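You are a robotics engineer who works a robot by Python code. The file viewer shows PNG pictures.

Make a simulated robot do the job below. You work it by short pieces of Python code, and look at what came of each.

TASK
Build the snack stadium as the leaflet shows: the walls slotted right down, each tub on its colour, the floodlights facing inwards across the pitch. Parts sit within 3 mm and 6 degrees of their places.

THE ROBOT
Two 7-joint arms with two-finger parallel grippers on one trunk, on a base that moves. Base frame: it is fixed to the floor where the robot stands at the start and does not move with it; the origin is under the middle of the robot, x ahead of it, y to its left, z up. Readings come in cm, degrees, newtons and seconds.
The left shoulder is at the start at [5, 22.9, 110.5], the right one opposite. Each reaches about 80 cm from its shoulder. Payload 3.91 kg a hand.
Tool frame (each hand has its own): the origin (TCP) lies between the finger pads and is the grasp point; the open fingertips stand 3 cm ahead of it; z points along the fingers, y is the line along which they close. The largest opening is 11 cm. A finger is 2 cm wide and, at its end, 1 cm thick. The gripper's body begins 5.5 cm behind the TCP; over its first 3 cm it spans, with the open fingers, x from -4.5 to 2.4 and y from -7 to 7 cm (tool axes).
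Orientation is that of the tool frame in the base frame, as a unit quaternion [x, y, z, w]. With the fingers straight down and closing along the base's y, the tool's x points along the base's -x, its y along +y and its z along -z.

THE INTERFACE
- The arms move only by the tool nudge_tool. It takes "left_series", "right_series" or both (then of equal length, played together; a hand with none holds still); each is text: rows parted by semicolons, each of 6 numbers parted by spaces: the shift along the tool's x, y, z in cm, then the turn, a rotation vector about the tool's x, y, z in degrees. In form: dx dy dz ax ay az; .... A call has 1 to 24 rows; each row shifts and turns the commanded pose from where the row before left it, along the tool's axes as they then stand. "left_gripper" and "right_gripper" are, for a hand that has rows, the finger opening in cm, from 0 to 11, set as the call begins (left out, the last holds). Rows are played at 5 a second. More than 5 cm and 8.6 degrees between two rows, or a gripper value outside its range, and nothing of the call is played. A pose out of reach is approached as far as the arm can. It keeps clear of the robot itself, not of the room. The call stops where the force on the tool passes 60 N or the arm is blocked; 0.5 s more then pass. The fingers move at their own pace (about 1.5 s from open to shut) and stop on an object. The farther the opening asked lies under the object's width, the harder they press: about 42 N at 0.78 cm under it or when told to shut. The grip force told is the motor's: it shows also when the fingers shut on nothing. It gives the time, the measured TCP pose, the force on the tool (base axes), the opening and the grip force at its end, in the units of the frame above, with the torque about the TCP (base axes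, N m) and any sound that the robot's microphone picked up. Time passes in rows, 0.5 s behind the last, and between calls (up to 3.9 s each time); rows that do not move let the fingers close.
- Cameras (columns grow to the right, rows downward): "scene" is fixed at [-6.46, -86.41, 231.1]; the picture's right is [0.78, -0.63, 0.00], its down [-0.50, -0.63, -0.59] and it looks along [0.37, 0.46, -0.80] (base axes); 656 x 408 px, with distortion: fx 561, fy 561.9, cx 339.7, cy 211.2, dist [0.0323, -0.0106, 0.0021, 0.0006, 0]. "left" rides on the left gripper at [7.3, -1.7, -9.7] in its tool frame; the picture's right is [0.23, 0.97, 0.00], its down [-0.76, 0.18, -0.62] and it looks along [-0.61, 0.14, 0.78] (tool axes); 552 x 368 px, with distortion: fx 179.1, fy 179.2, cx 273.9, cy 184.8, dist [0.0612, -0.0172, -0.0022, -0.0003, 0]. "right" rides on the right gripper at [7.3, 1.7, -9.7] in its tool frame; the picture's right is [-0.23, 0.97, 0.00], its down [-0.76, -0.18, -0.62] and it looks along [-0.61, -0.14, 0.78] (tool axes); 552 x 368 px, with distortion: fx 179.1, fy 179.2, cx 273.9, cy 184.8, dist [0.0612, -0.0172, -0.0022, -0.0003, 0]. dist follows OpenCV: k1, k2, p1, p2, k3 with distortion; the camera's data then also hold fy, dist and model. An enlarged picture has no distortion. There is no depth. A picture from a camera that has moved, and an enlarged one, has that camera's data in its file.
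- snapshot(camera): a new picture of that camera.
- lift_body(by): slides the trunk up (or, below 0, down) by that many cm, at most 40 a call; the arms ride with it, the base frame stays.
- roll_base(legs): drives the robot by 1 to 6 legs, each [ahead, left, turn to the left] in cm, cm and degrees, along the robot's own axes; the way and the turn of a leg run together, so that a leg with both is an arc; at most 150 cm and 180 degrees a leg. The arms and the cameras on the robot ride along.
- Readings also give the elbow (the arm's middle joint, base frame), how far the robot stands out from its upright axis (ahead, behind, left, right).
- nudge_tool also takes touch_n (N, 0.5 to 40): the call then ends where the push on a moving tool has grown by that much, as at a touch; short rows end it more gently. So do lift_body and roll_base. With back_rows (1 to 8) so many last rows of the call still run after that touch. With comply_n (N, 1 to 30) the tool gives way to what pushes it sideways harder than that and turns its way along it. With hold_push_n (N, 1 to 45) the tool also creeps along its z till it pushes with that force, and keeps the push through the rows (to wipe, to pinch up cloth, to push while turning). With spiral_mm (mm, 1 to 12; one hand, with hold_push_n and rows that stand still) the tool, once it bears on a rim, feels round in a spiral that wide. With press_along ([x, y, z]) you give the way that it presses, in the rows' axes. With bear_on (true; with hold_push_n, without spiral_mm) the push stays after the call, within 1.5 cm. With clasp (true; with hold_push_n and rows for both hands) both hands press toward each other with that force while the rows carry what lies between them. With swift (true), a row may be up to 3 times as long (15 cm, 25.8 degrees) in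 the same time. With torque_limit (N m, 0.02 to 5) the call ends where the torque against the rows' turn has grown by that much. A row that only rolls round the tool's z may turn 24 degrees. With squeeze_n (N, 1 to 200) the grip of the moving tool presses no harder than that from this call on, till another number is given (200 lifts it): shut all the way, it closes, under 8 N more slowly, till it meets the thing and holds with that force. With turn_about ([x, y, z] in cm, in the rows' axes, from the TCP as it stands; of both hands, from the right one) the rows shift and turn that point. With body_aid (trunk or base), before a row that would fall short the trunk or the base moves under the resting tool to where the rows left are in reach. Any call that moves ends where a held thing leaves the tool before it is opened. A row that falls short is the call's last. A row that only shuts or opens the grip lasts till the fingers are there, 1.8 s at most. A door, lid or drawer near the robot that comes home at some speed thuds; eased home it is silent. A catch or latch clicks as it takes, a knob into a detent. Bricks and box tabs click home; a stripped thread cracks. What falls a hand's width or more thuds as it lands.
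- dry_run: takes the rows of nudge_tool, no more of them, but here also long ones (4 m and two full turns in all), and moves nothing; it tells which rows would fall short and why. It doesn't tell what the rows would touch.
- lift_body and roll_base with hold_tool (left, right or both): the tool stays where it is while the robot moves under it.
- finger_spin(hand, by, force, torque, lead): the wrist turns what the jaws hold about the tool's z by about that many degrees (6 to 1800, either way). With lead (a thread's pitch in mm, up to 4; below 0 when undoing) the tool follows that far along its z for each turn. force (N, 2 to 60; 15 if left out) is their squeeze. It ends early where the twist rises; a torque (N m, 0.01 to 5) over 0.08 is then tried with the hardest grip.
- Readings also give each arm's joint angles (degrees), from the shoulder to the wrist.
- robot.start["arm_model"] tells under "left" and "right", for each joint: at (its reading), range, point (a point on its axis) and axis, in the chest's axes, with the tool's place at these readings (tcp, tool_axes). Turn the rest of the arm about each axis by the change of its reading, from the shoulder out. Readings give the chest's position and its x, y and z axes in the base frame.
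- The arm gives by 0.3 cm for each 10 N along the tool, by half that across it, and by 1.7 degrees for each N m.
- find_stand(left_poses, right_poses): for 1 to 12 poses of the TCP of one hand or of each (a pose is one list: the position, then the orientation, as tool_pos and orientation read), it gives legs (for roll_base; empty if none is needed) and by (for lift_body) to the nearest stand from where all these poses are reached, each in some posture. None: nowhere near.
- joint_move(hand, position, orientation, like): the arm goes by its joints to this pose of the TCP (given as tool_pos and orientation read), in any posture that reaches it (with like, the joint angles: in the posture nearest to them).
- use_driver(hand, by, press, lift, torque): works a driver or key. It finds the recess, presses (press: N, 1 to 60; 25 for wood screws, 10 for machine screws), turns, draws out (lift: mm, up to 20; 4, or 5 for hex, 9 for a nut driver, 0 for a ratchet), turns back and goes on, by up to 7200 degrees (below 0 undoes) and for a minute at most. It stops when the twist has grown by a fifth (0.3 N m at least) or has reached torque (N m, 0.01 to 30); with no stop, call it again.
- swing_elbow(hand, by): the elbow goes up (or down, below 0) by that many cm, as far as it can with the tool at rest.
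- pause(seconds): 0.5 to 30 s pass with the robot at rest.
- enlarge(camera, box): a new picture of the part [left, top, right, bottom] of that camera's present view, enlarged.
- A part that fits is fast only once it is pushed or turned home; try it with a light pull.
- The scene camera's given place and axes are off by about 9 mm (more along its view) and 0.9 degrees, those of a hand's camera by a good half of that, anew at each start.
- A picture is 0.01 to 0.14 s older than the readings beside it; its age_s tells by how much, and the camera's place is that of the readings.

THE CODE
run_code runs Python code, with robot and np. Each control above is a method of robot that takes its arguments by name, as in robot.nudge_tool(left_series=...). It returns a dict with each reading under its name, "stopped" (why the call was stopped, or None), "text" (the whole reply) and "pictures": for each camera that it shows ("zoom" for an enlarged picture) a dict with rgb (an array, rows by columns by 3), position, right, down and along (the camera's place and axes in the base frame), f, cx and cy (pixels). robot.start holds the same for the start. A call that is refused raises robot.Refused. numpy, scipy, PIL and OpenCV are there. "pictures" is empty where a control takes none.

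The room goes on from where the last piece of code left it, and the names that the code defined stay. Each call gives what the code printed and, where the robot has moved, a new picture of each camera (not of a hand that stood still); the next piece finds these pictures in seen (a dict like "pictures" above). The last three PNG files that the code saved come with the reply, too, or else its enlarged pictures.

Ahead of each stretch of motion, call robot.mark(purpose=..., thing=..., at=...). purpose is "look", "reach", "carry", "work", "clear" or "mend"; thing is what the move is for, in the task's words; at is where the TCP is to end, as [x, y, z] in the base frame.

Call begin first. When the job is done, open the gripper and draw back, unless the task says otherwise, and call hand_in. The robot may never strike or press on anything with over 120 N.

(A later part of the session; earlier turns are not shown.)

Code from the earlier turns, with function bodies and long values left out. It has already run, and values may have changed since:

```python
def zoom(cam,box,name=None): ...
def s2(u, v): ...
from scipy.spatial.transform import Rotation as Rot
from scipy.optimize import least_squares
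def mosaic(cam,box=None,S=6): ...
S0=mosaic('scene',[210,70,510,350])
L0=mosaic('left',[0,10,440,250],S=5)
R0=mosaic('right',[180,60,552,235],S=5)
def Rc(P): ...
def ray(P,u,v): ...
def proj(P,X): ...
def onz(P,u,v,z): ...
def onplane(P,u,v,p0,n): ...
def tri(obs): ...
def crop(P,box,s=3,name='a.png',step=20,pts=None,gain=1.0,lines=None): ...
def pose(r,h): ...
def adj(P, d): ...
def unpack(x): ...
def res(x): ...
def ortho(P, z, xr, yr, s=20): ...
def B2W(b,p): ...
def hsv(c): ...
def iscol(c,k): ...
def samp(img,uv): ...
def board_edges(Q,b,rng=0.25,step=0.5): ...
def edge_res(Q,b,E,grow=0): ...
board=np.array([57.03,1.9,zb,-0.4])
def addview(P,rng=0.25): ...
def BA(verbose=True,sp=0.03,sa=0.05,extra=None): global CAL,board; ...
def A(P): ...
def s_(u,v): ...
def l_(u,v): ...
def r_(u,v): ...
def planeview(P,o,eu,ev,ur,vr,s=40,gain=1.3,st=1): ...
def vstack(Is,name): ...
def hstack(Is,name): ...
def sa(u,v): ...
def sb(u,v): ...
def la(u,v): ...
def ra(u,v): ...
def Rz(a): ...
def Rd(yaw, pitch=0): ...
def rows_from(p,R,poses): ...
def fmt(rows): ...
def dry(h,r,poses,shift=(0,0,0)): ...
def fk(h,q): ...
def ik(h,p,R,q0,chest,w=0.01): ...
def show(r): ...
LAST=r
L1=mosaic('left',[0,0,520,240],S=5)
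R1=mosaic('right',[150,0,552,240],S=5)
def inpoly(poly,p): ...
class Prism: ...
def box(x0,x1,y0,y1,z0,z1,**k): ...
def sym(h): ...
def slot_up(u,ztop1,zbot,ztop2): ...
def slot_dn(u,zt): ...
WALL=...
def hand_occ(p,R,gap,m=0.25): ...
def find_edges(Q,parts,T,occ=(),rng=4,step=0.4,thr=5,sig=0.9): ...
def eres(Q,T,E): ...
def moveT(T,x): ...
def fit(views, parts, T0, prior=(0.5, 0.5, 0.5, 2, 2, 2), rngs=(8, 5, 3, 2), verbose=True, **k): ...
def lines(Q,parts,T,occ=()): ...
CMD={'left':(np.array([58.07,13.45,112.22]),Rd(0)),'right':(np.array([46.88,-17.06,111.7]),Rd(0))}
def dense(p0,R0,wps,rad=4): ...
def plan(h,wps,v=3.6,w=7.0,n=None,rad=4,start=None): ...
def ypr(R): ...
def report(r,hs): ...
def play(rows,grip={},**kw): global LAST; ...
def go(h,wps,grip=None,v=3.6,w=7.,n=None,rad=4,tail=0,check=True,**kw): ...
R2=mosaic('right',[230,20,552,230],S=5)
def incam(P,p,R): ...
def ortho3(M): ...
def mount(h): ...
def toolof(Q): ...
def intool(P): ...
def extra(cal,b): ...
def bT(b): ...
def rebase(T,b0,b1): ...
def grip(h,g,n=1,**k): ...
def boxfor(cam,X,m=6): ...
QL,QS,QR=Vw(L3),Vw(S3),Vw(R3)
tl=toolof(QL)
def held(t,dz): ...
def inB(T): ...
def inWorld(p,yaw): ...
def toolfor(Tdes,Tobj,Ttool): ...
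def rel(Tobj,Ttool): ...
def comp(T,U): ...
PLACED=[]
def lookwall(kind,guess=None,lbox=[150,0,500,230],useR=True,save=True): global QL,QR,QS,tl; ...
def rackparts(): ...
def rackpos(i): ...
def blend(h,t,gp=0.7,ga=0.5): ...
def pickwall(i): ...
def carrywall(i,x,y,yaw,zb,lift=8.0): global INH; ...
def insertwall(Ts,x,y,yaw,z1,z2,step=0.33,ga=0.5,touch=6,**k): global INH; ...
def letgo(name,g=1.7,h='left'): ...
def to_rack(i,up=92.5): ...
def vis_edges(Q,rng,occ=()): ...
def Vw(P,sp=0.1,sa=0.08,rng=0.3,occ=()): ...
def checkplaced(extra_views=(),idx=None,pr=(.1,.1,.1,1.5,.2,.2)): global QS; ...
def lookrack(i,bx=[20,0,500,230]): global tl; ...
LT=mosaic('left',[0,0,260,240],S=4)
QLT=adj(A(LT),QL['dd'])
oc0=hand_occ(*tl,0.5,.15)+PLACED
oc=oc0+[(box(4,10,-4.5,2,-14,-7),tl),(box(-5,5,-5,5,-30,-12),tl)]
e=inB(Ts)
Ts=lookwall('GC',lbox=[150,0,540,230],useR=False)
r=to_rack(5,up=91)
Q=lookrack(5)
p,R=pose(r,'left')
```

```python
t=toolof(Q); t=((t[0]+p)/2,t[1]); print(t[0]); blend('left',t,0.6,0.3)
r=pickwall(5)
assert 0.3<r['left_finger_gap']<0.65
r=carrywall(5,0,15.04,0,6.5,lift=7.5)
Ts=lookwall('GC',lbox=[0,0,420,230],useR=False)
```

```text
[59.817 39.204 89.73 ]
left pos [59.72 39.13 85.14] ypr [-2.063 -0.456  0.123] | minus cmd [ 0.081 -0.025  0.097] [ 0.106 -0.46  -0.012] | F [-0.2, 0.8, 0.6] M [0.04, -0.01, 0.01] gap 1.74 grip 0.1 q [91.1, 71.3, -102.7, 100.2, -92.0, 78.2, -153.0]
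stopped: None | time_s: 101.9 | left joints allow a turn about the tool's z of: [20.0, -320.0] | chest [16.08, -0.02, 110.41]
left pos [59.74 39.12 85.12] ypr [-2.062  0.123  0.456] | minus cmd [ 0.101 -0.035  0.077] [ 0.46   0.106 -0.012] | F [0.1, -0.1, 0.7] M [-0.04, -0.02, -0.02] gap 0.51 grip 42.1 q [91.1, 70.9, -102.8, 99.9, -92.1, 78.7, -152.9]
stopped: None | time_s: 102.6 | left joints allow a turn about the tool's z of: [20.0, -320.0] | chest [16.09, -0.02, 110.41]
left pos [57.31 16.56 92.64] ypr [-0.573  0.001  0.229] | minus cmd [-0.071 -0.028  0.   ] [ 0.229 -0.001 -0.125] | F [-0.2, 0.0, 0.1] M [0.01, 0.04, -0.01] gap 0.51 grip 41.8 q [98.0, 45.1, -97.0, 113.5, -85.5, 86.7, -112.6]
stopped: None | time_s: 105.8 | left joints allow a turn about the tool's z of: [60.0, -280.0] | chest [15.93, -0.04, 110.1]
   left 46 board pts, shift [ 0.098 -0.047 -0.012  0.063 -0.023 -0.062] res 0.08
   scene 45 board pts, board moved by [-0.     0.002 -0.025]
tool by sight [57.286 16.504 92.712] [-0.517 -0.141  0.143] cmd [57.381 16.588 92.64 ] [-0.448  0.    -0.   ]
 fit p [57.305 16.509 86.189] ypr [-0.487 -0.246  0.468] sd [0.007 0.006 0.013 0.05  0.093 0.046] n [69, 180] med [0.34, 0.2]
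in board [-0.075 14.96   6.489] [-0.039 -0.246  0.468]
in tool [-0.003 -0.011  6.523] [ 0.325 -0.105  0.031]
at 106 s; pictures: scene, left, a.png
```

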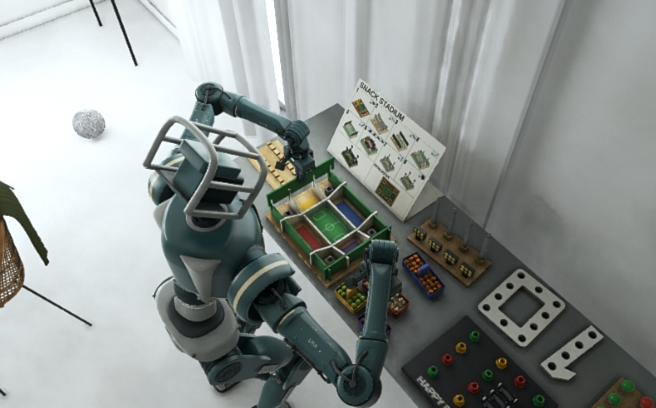

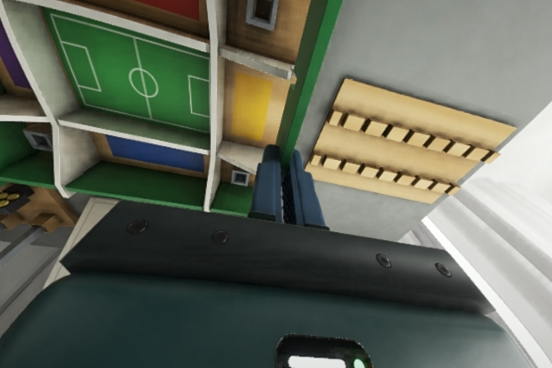

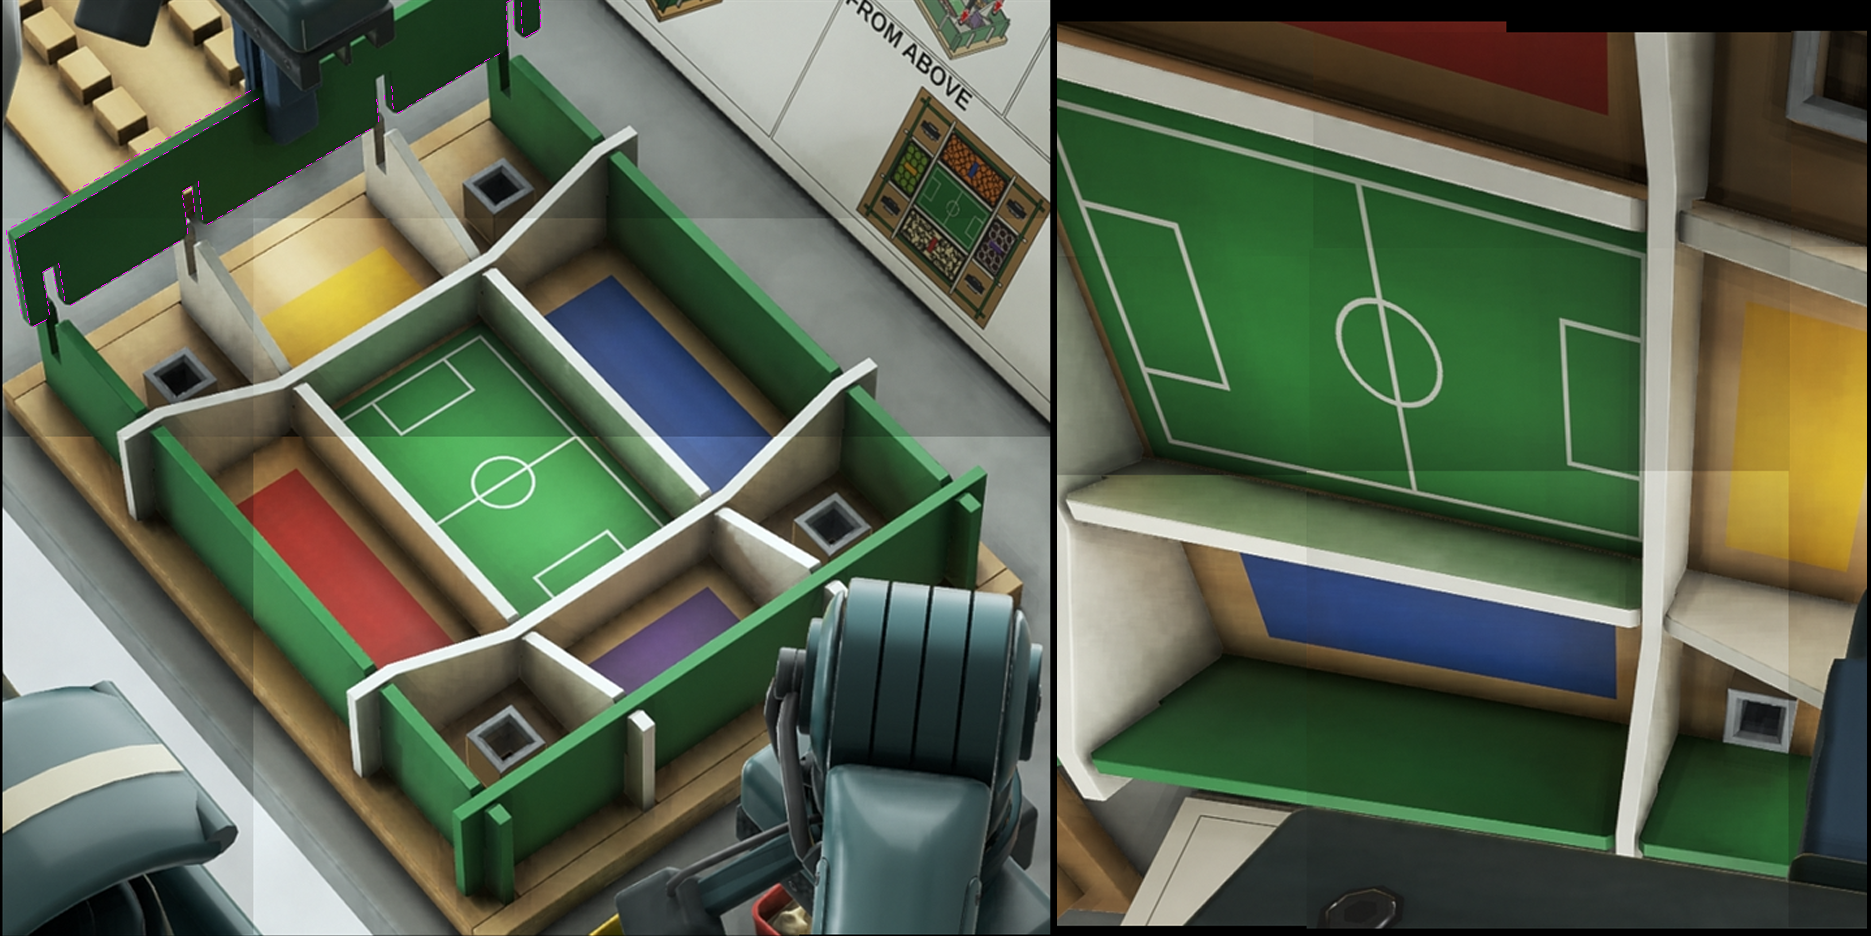

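```python
r=insertwall(Ts,-0.02,15.03,-0.06,6.2,-0.22,step=0.48,touch=7)
Ts=lookwall('GC',lbox=[0,0,420,230],useR=False)
```

```text
left pos [57.48 16.69 86.13] ypr [-0.688  0.228 -0.116] | minus cmd [0.123 0.077 0.127] [ 0.091  0.242 -0.164] | F [-0.3, 1.4, 3.7] M [0.04, -0.23, 0.06] gap 0.51 grip 41.7 q [90.7, 44.8, -100.5, 112.3, -93.2, 80.4, -112.8]
stopped: None | time_s: 109.1 | left joints allow a turn about the tool's z of: [60.0, -280.0] | chest [15.9, -0.04, 110.1]
  few board edges 9
   scene 28 board pts, board moved by [-0.001 -0.004 -0.   ]
tool by sight [57.497 16.697 86.227] [-0.479 -0.019 -0.189] cmd [57.357 16.613 86.003] [-0.524 -0.014 -0.204]
 fit p [57.433 16.591 79.577] ypr [-0.341  0.275 -0.843] sd [0.017 0.029 0.016 0.288 0.114 0.066] n [39, 123] med [0.17, 0.22]
in board [ 0.052 15.044 -0.123] [ 0.107  0.275 -0.843]
in tool [ 0.066 -0.084  6.65 ] [-0.655  0.293  0.14 ]
at 109 s; pictures: scene, left, a.png
```

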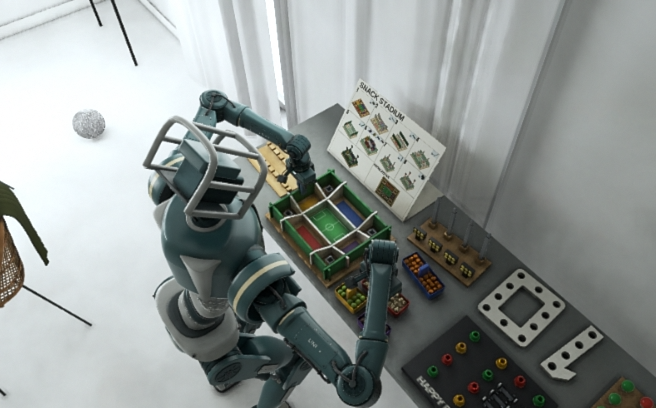

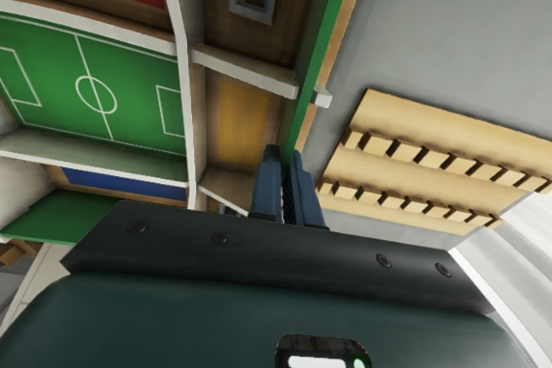

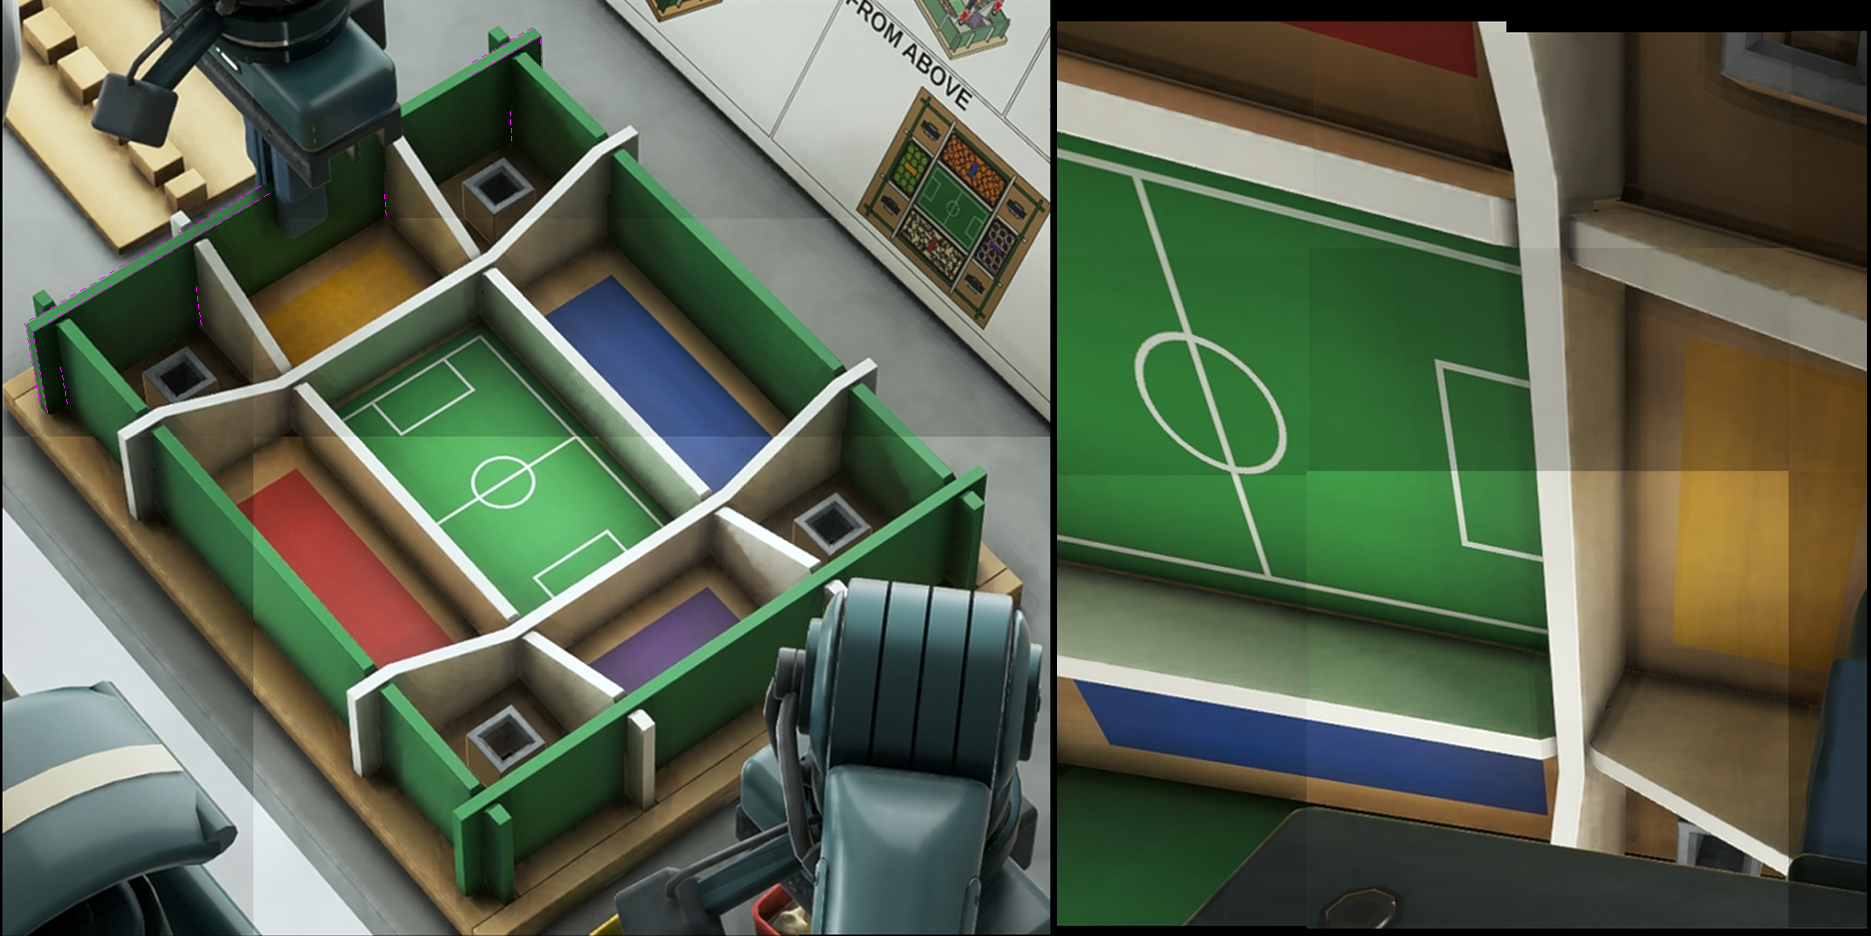

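```python
PLACED.append((WALL['GC'],inWorld([0.03,15.05,-0.05],0)))
RT=mosaic('right',[220,30,420,230],S=5); QRT=A(RT)
QR1=Vw(R1); QR0=Vw(R0); QL0=Vw(L0); QL1=Vw(L1)
```

```text
right 63 board pts, shift [ 0.05   0.114  0.037 -0.028  0.065  0.003] res 0.05
  few board edges 14
   left 93 board pts, shift [ 0.147 -0.025 -0.083  0.067  0.019 -0.049] res 0.05
   left 117 board pts, shift [-0.049 -0.013  0.085  0.014 -0.041  0.013] res 0.05
at 109 s; pictures: 755_zoom.png, 756_zoom.png, 757_zoom.png
```

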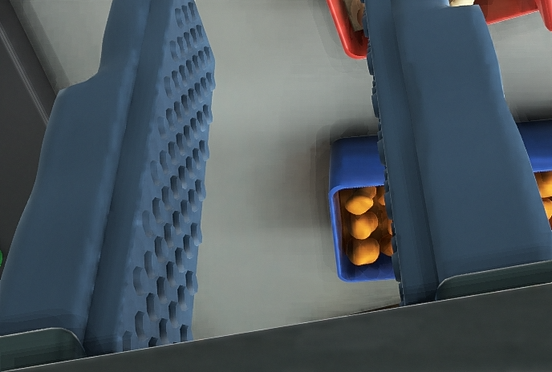

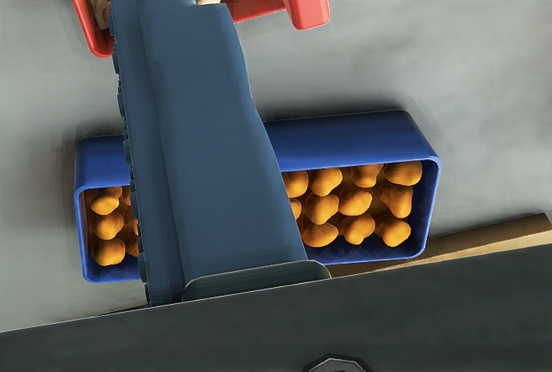

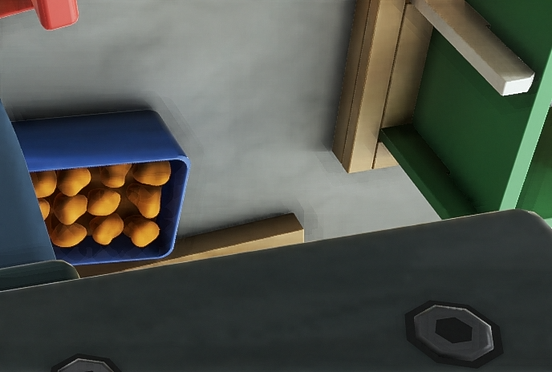

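```python
keep=PLACED; PLACED=keep[:1]
QR1=Vw(R1); QR0=Vw(R0); QL0=Vw(L0); QL1=Vw(L1); QR2=Vw(R2); QS0=Vw(S0)
PLACED=keep
hstack([ortho(QR1,81.63,(41,74),(-42,-16),30),ortho(QS0,81.63,(41,74),(-42,-16),30)],'a.png')
```

```text
right 142 board pts, shift [ 0.043  0.1    0.036 -0.043  0.069  0.017] res 0.05
   right 76 board pts, shift [-0.101 -0.031  0.071 -0.01  -0.082  0.005] res 0.05
   left 180 board pts, shift [ 0.147 -0.029 -0.089  0.064  0.023 -0.05 ] res 0.07
   left 174 board pts, shift [-0.049 -0.006  0.087  0.023 -0.041  0.013] res 0.05
   right 87 board pts, shift [-0.054 -0.009 -0.096  0.033  0.036  0.003] res 0.09
   scene 169 board pts, board moved by [ 0.003 -0.01   0.016]
at 109 s; pictures: a.png
```

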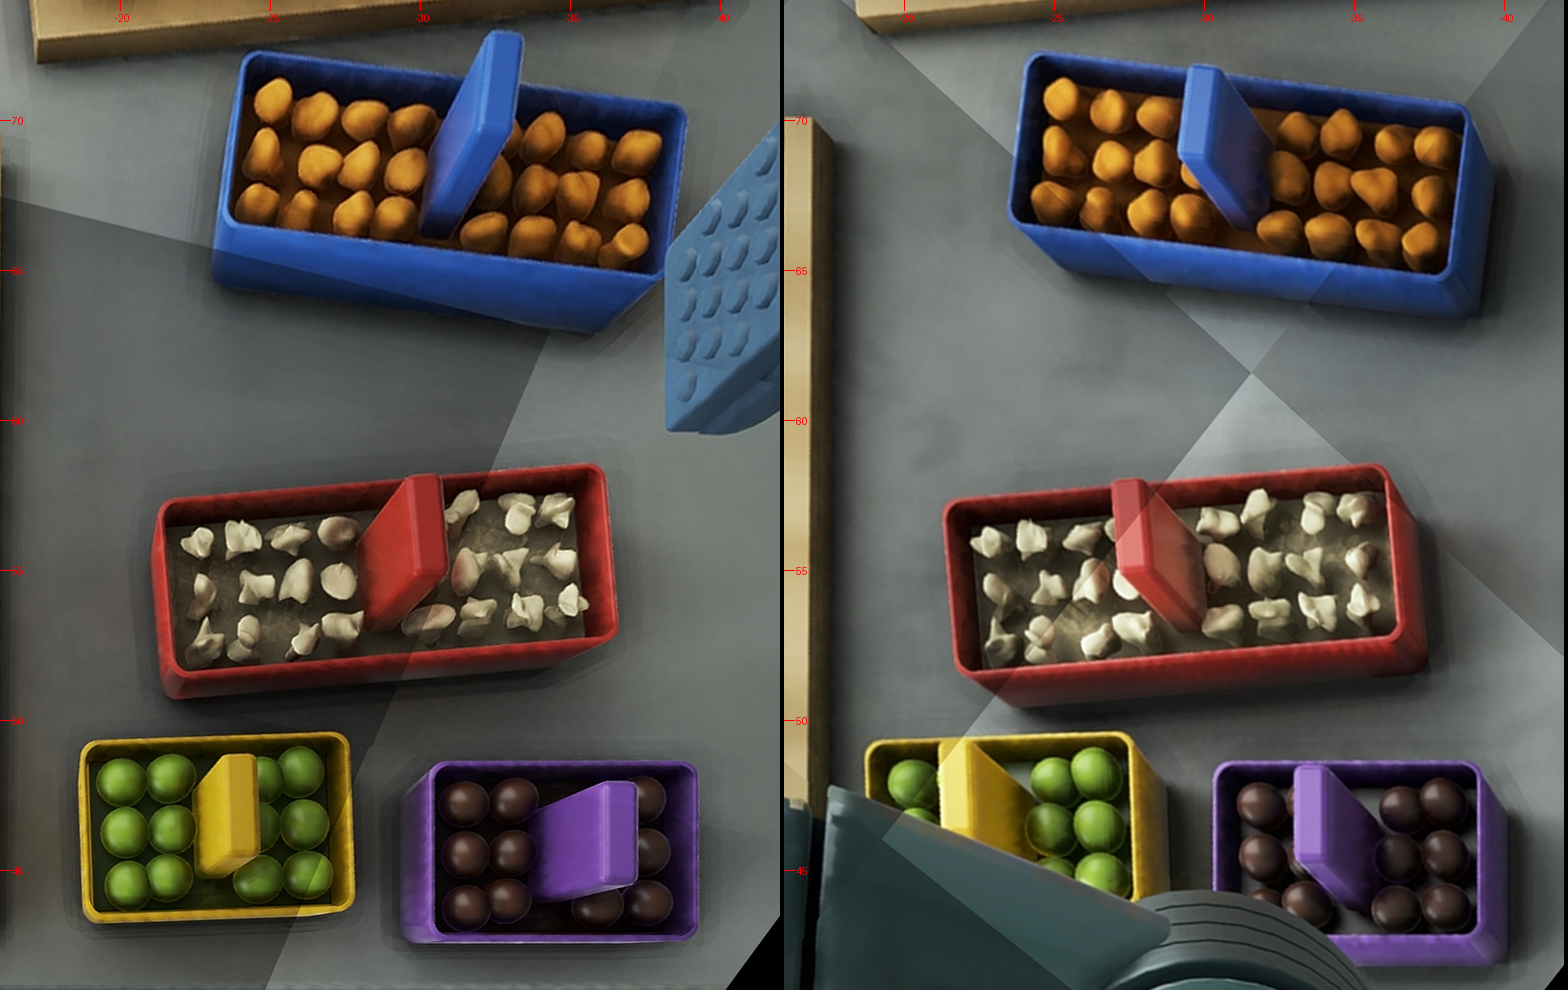

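```python
def custom(b,segs):
    b.seg=[tuple(np.array(v,float) for v in s) for s in segs]; return b
def ringsegs(hx,hy,z,sg,c,nz=1):
    o=[]
    for s in(-1,1):
        o.append(((s*hx,-hy+c,z),(s*hx,hy-c,z),(0,0,nz),(s*sg,0,0)))
        o.append(((-hx+c,s*hy,z),(hx-c,s*hy,z),(0,0,nz),(0,s*sg,0)))
    return o
def tubmodel(L,H=3.5,t=0.22):
    ws=[box(3-t,3,-L,L,0,H),box(-3,-3+t,-L,L,0,H),box(-3,3,L-t,L,0,H),box(-3,3,-L,-L+t,0,H),box(-1.6,1.6,-.55,.55,0,7.05)]
    for w in ws: w.seg=[]
    custom(ws[0],ringsegs(3,L,H-.03,1,.7)+ringsegs(3-t,L-t,H-.03,-1,.6)+ringsegs(2.97,L-.03,0.05,1,.7,-1))
    return ws
TUB={'purple':tubmodel(4.5),'yellow':tubmodel(4.5),'blue':tubmodel(7.5),'red':tubmodel(7.5)}
TT={'purple':(np.array([45.68,-34.8,78.13]),Rz(0)),'yellow':(np.array([46.45,-23.25,78.13]),Rz(1.5)),'blue':(np.array([68.55,-31.0,78.13]),Rz(-7.3)),'red':(np.array([55.0,-28.85,78.13]),Rz(5))}
tR=toolof(QR2)
for k in TT:
    oc=sum([[(w,TT[j]) for w in TUB[j]] for j in TT if j!=k],[])
    TT[k]=fit([(QR1,oc+hand_occ(*toolof(QR1),11)),(QR0,oc+hand_occ(*toolof(QR0),11)),(QR2,oc+hand_occ(*tR,2.6)),(QL0,oc+hand_occ(*toolof(QL0),11)),(QS0,oc)],TUB[k],TT[k],prior=(.3,.3,.3,.2,.2,2),rngs=(4,3,2))
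crop(QR2,[0,100,900,1000],1.6,'a.png',step=0,lines=sum([lines(QR2,TUB[k],TT[k]) for k in TT],[]))
print(tR[0],ypr(tR[1]),CMD['right'][0],toolof(QRT)[0])
rr=robot.snapshot(camera='right')
def dryw(h,poses,shift=(0,0,0)):
    rows=rows_from(*CMD[h],[(np.array(q,float)-shift,Q) for q,Q in poses]); print(robot.dry_run(**{h+'_series':fmt(rows)})['text'])
ch=np.array([16.1,0,110.3]); q=np.array(LAST['right_joint angles']); print(q)
for p,y in [((45.7,-34.8,85.4),0),((57.2,-10,87),-90),((46.4,-23.2,85.4),1.5),((57.3,13,87),-90),((68.5,-31,85.4),-7),((65.8,1.5,87),0),((55,-28.8,85.4),5),((48.8,1.6,87),0)]:
    q,e=ik('right',np.array(p),Rd(y),q,ch); print(p,y,q.round(0),round(e,2),fk('right',q)[2][3]+ch)
```

```text
fit p [ 45.722 -34.799  78.188] ypr [-0.024 -1.254 -0.534] sd [0.011 0.009 0.011 0.13  0.166 0.071] n [109, 72, 96, 52, 104] med [0.23, 0.4, 0.52, 0.35, 0.76]
 fit p [ 46.534 -23.253  78.157] ypr [ 2.094 -0.842  0.062] sd [0.01  0.006 0.008 0.105 0.155 0.064] n [86, 112, 92, 113, 59] med [0.43, 0.53, 0.4, 0.48, 0.29]
 fit p [ 68.53  -30.933  78.164] ypr [-7.14  -0.342  0.114] sd [0.009 0.007 0.009 0.071 0.098 0.064] n [138, 42, 51, 140, 159] med [0.59, 1.56, 0.46, 0.4, 0.2]
 fit p [ 55.006 -28.864  78.218] ypr [ 4.909 -0.324  0.014] sd [0.009 0.006 0.007 0.046 0.112 0.042] n [161, 164, 87, 156, 144] med [0.68, 0.55, 0.61, 0.27, 1.24]
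[ 45.6   -35.616 101.077] [-0.051 -0.002  0.046] [ 45.6 -35.5 101. ] [ 45.52  -35.564 101.07 ]
[  96.6   88.9  -74.8  130.3  -75.3  106.4 -136.5]
(45.7, -34.8, 85.4) 0 [  79.   90.  -92.  133.  -99.   80. -136.] 0.02 [ 23.119 -53.891 109.814]
(57.2, -10, 87) -90 [ 81.  34. -87. 109. -98.  90. -15.] 0.04 [ 47.613 -38.526 106.095]
(46.4, -23.2, 85.4) 1.5 [  80.   67.  -94.  137. -102.   84. -111.] 0.04 [ 34.786 -50.675 107.852]
(57.3, 13, 87) -90 [  80.   -8.  -87.   74. -100.   92.   -8.] 0.04 [ 51.076 -16.445 105.348]
(68.5, -31, 85.4) -7 [  80.   50.  -86.   83.  -96.   86. -140.] 0.04 [ 42.227 -45.399 106.803]
(65.8, 1.5, 87) 0 [  83.    8.  -87.   74.  -97.   90. -114.] 0.01 [ 51.84  -25.139 106.447]
(55, -28.8, 85.4) 5 [  79.   67.  -89.  118.  -98.   84. -134.] 0.02 [ 34.718 -50.701 107.759]
(48.8, 1.6, 87) 0 [ 80.  14. -89. 112. -99.  92. -82.] 0.02 [ 51.242 -28.376 105.176]
at 109 s; pictures: a.png
```

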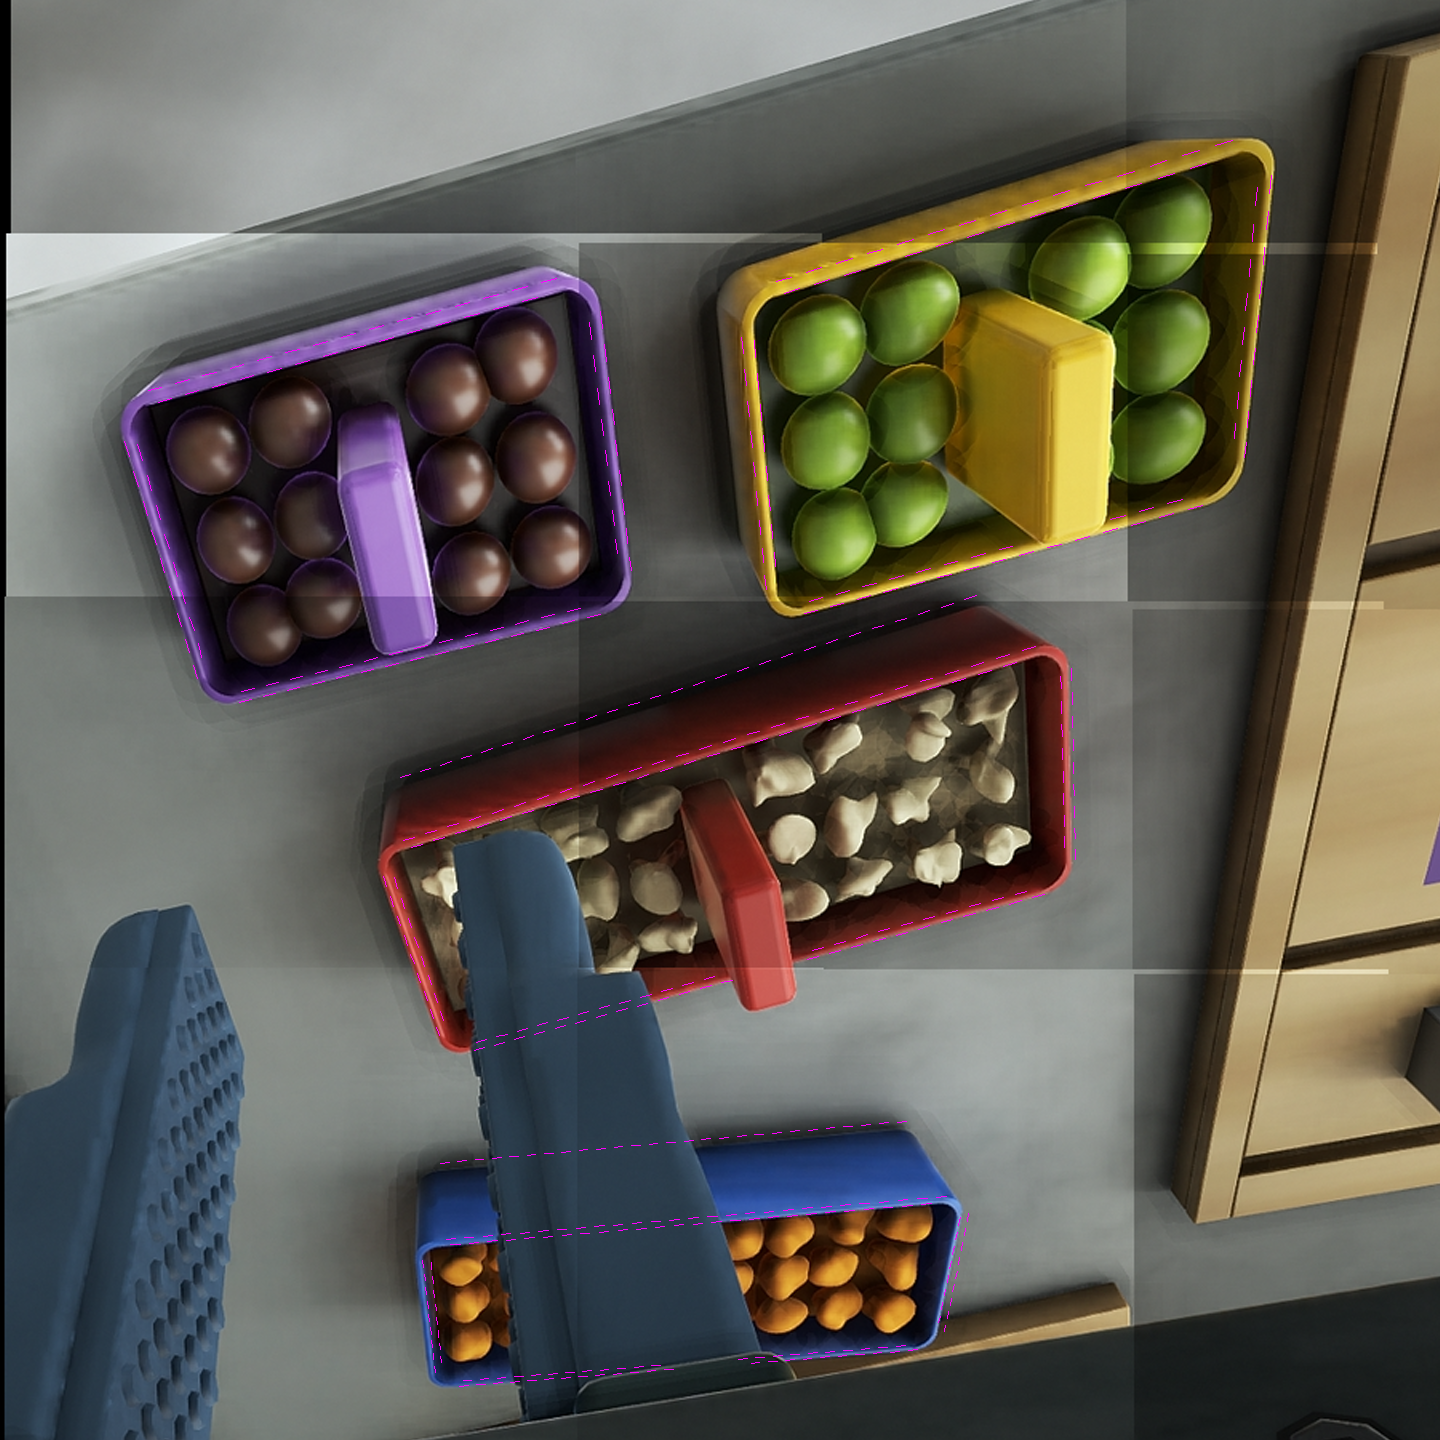

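```python
def tubmodel(L,H=3.5,t=0.22):
    ws=[box(3-t,3,-L,L,0,H),box(-3,-3+t,-L,L,0,H),box(-3,3,L-t,L,0,H),box(-3,3,-L,-L+t,0,H),box(-1.6,1.6,-.55,.55,0,7.05)]
    for w in ws: w.seg=[]
    custom(ws[0],ringsegs(2.98,L-.02,H-.03,1,.7)+ringsegs(3-t,L-t,H-.03,-1,.6))
    return ws
TUB={'purple':tubmodel(4.5),'yellow':tubmodel(4.5),'blue':tubmodel(7.5),'red':tubmodel(7.5)}
for k in TT:
    oc=sum([[(w,TT[j]) for w in TUB[j]] for j in TT if j!=k],[])
    yw=Rot.from_matrix(TT[k][1]).as_euler('ZYX',degrees=True)[0]
    TT[k]=fit([(QR1,oc+hand_occ(*toolof(QR1),11)),(QR0,oc+hand_occ(*toolof(QR0),11)),(QL0,oc+hand_occ(*toolof(QL0),11)),(QS0,oc)],TUB[k],(TT[k][0],Rz(yw)),prior=(.3,.3,.3,.02,.02,2),rngs=(3,2))
def Rx(a): return Rot.from_euler('x',a,degrees=True).as_matrix()
def simcam(h,p,R):
    m,M=mount(h); Q={'position':np.array(p)+R@m,'f':179.1,'cx':273.9,'cy':184.8}; Q['right'],Q['down'],Q['along']=(R@M).T; return Q
pts=B2W(board,[[sx*8.5,sy*11.5,z] for z in(2.3,17) for sx in(-1,1) for sy in(-1,1)])
for p,a,yw in [((57,35,101),-35,0),((57,36,103),-45,0),((60,36,102),-45,-15),((60,35,100),-55,0),((62,35,102),-50,0)]:
    R=Rz(yw)@Rx(a)@Rd(0); print(p,a,yw,proj(simcam('left',p,R),pts).round(0).tolist())
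    q,e=ik('left',np.array(p,float),R,np.array(LAST['left_joint angles']),ch); print('   ',q.round(0),round(e,2))
```

```text
fit p [ 45.754 -34.756  78.192] ypr [ 0.122 -1.522 -0.307] sd [0.013 0.012 0.012 0.147 0.211 0.098] n [108, 66, 52, 95] med [0.63, 0.34, 0.37, 0.51]
 fit p [ 46.576 -23.246  78.171] ypr [ 2.144 -1.317 -0.005] sd [0.012 0.006 0.011 0.021 0.205 0.083] n [88, 102, 104, 59] med [0.51, 0.4, 0.7, 0.48]
 fit p [ 68.556 -30.933  78.186] ypr [-7.172 -0.774  0.003] sd [0.01  0.01  0.01  0.02  0.104 0.051] n [119, 24, 108, 140] med [0.19, 1.37, 0.29, 0.26]
 fit p [ 55.06  -28.894  78.189] ypr [ 4.819 -0.742 -0.132] sd [0.01  0.006 0.008 0.052 0.13  0.047] n [155, 156, 146, 143] med [0.45, 0.41, 0.28, 0.78]
(57, 35, 101) -35 0 [[161.0, 1.0], [246.0, 24.0], [171.0, 92.0], [235.0, 128.0], [55.0, -35.0], [144.0, -12.0], [99.0, 94.0], [167.0, 144.0]]
    [  97.   80.  -86.   98.  -54.   88. -160.] 0.02
(57, 36, 103) -45 0 [[212.0, 17.0], [281.0, 35.0], [211.0, 95.0], [262.0, 128.0], [136.0, -8.0], [199.0, 7.0], [153.0, 94.0], [202.0, 137.0]]
    [  96.   81.  -85.   93.  -45.   89. -165.] 0.02
(60, 36, 102) -45 -15 [[205.0, 62.0], [265.0, 55.0], [212.0, 128.0], [264.0, 145.0], [139.0, 52.0], [185.0, 37.0], [160.0, 134.0], [203.0, 158.0]]
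    [  69.   66.  -50.   78.  -56.  108. -172.] 0.08
(60, 35, 100) -55 0 [[241.0, 8.0], [308.0, 17.0], [234.0, 89.0], [281.0, 124.0], [168.0, -20.0], [214.0, -26.0], [177.0, 84.0], [212.0, 125.0]]
    [  77.   77.  -73.   85.  -39.   86. -172.] 0.06
(62, 35, 102) -50 0 [[231.0, -8.0], [306.0, -2.0], [226.0, 79.0], [279.0, 111.0], [153.0, -43.0], [214.0, -54.0], [166.0, 73.0], [211.0, 112.0]]
    [  87.   73.  -79.   81.  -43.   89. -169.] 0.03
at 109 s; pictures: none, as the robot has not moved
```

```python
for k in TT:
    yw=Rot.from_matrix(TT[k][1]).as_euler('ZYX',degrees=True)[0]; TT[k]=(np.r_[TT[k][0][:2]-[0.03,0],78.17],Rz(yw))
def yawof(T): return Rot.from_matrix(T[1]).as_euler('ZYX',degrees=True)[0]
CMD['right']=(np.array([45.58,-35.57,101.05]),Rd(0))
r=letgo('green cross wall',2.0)
p=CMD['left'][0]; TG=7.2
rl,_=plan('left',[((p[0],p[1],93),CMD['left'][1],3),((53,35,103),Rx(-38)@Rd(0))])
w=TT['purple'][0]
rr,_=plan('right',[((w[0],w[1],93),Rd(yawof(TT['purple'])),4),(w+[0,0,TG],Rd(yawof(TT['purple'])))],n=len(rl))
d=robot.dry_run(left_series=fmt(rl),right_series=fmt(rr)); print(len(rl),d['text']); assert 'every row is in reach' in d['text']
robot.mark(purpose='reach',thing='purple tub',at=(w+[0,0,TG]).tolist())
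r=play({'left':rl,'right':rr})
```

```text
left pos [57.48 16.68 86.13] ypr [-0.688  0.228 -0.116] | minus cmd [0.123 0.067 0.127] [ 0.091  0.242 -0.164] | F [-0.6, 0.3, -0.6] M [-0.02, -0.01, 0.01] gap 1.97 grip 0.1 q [90.7, 44.8, -100.5, 112.3, -93.3, 80.5, -112.8]
stopped: None | time_s: 110.1 | left joints allow a turn about the tool's z of: [60.0, -280.0] | chest [15.93, -0.04, 110.09]
11 every row is in reach
left pos [ 53.22  35.14 103.05] ypr [ -0.146   0.071 -37.921] | minus cmd [0.22 0.14 0.05] [ 0.079  0.071 -0.146] | F [0.1, 0.1, 0.1] M [-0.01, -0.02, 0.01] gap 1.97 grip 0.0 q [94.9, 86.7, -81.0, 103.9, -50.4, 90.2, -157.8]
right pos [ 45.74 -34.74  85.25] ypr [0.    0.    0.115] | minus cmd [ 0.016  0.016 -0.12 ] [ 0.115  0.    -0.122] | F [-0.5, -0.2, 0.8] M [0.02, 0.0, -0.05] gap 2.55 grip 0.0 q [76.0, 89.5, -89.5, 133.0, -99.4, 80.2, -135.7]
stopped: None | time_s: 112.8 | left joints allow a turn about the tool's z of: [10.0, -330.0] | right joints allow a turn about the tool's z of: [300.0, -30.0] | chest [15.94, -0.04, 110.1]
at 113 s; pictures: scene, right, left
```

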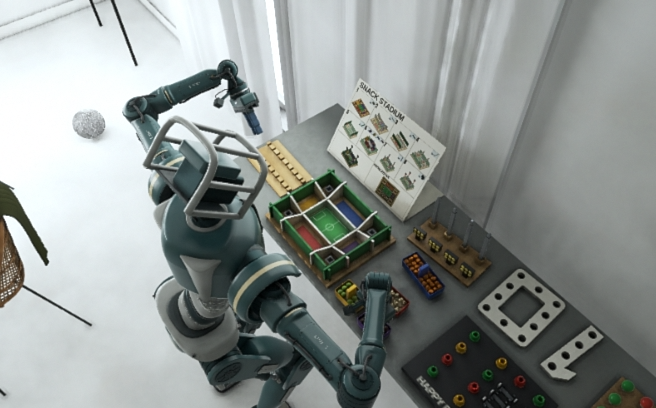

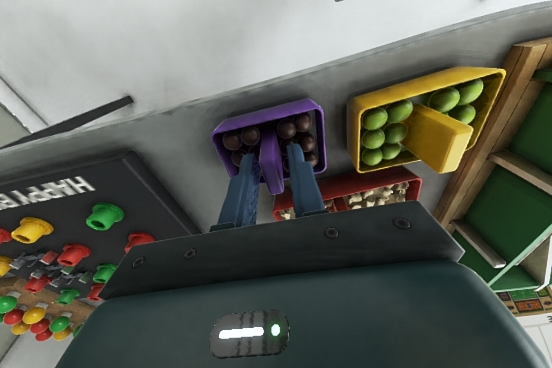

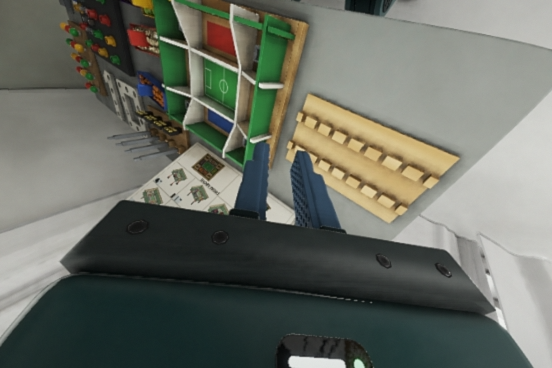

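```python
def refcam(Q,occ=(),sp=0.1,sa=0.08,rngs=(7,4,2.5),refs=None,verbose=True):
    refs=refs if refs is not None else PLACED[1:]
    d=np.zeros(6)
    for rg in rngs:
        Q1=adj(Q,d); Q1['f32']=Q.setdefault('f32',Q['rgb'].astype(np.float32))
        Eb=vis_edges(Q1,.25,occ); Es=[]
        for pr,T in refs:
            Es.append(find_edges(Q1,pr,T,[o for o in PLACED if o[0] is not pr or o[1] is not T]+list(occ),rg,step=.5) if pr.seg else None)
        def f(d):
            Q2=adj(Q,d); return np.concatenate([edge_res(Q2,board,Eb,-.12)/.4]+[eres(Q2,T,E)/1.2 for (pr,T),E in zip(refs,Es)]+[np.repeat(d/np.r_[[sp]*3,[sa]*3]/3,9)])
        s=least_squares(f,d,loss='cauchy',f_scale=max(1,rg/3)); d=s.x
    Q2=adj(Q,d); Q2['dd']=d
    if verbose: print('  ',Q['cam'],'patch pts',len(Eb),'part pts',sum(0 if E is None else len(E[0]) for E in Es),'shift',d,'med',round(float(np.median(np.abs(s.fun[:-54]))),2))
    return Q2
LP=mosaic('left',[130,0,330,190],S=6); QLP=refcam(A(LP),hand_occ(*toolof(A(LP)),2))
checkplaced([(QLP,hand_occ(*toolof(QLP),2))],pr=(.1,.1,.03,1.5,.05,.2))
SOCK=box(-1.15,1.15,-1.15,1.15,0,2.3); custom(SOCK,ringsegs(1.14,1.14,2.3,1,.1)+ringsegs(.85,.85,2.3,-1,.1))
for sx in(-1,1):
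    for sy in(-1,1):
        T=fit([(Q,[]) for Q in(QS0,QL0,QL1,QR1,QR2)],SOCK,inWorld([8.5*sx,11.5*sy,-.04],0),prior=(.2,.2,.3,.01,.01,.01),rngs=(3,2),step=.15,verbose=False); print(inB(T)[0])
pb,Rb=bT(board)
hstack([planeview(Q,B2W(board,[-8.5,-11.5,2.25]),-Rb[:,1],Rb[:,0],(-2,2),(-2,2),120,st=.5) for Q in(QR1,QR2,QLT if False else QL0,QS0)],'a.png')
crop(QLP,[0,0,1200,1140],1.3,'c.png',step=0,lines=sum([lines(QLP,q[0],q[1],[o for o in PLACED if o is not q]) for q in PLACED[1:]],[]))
```

```text
left patch pts 45 part pts 853 shift [ 0.013  0.154 -0.093  0.074  0.003  0.023] med 0.53
   scene 27 board pts, board moved by [ 0.007 -0.003 -0.003]
1 [ 4.951  0.02  -0.677] [89.871  0.018  0.391]
2 [-5.041  0.044 -0.644] [89.969 -0.12   0.23 ]
3 [11.938  0.035 -0.712] [90.072 -0.039  1.005]
4 [-12.031   0.09   -0.639] [89.908 -0.044  0.066]
5 [-0.013 -8.006 -0.085] [-0.048  0.063 -0.215]
6 [-0.052  8.056 -0.07 ] [-0.073  0.052 -0.006]
7 [ -0.024 -14.959  -0.072] [0.002 0.097 0.041]
8 [ 0.051 15.051 -0.064] [-0.033  0.041 -0.159]
[ -8.478 -11.48    0.032]
[-8.497 11.511  0.091]
[  8.509 -11.473   0.082]
[ 8.505 11.512  0.088]
at 113 s; pictures: b.png, a.png, c.png
```

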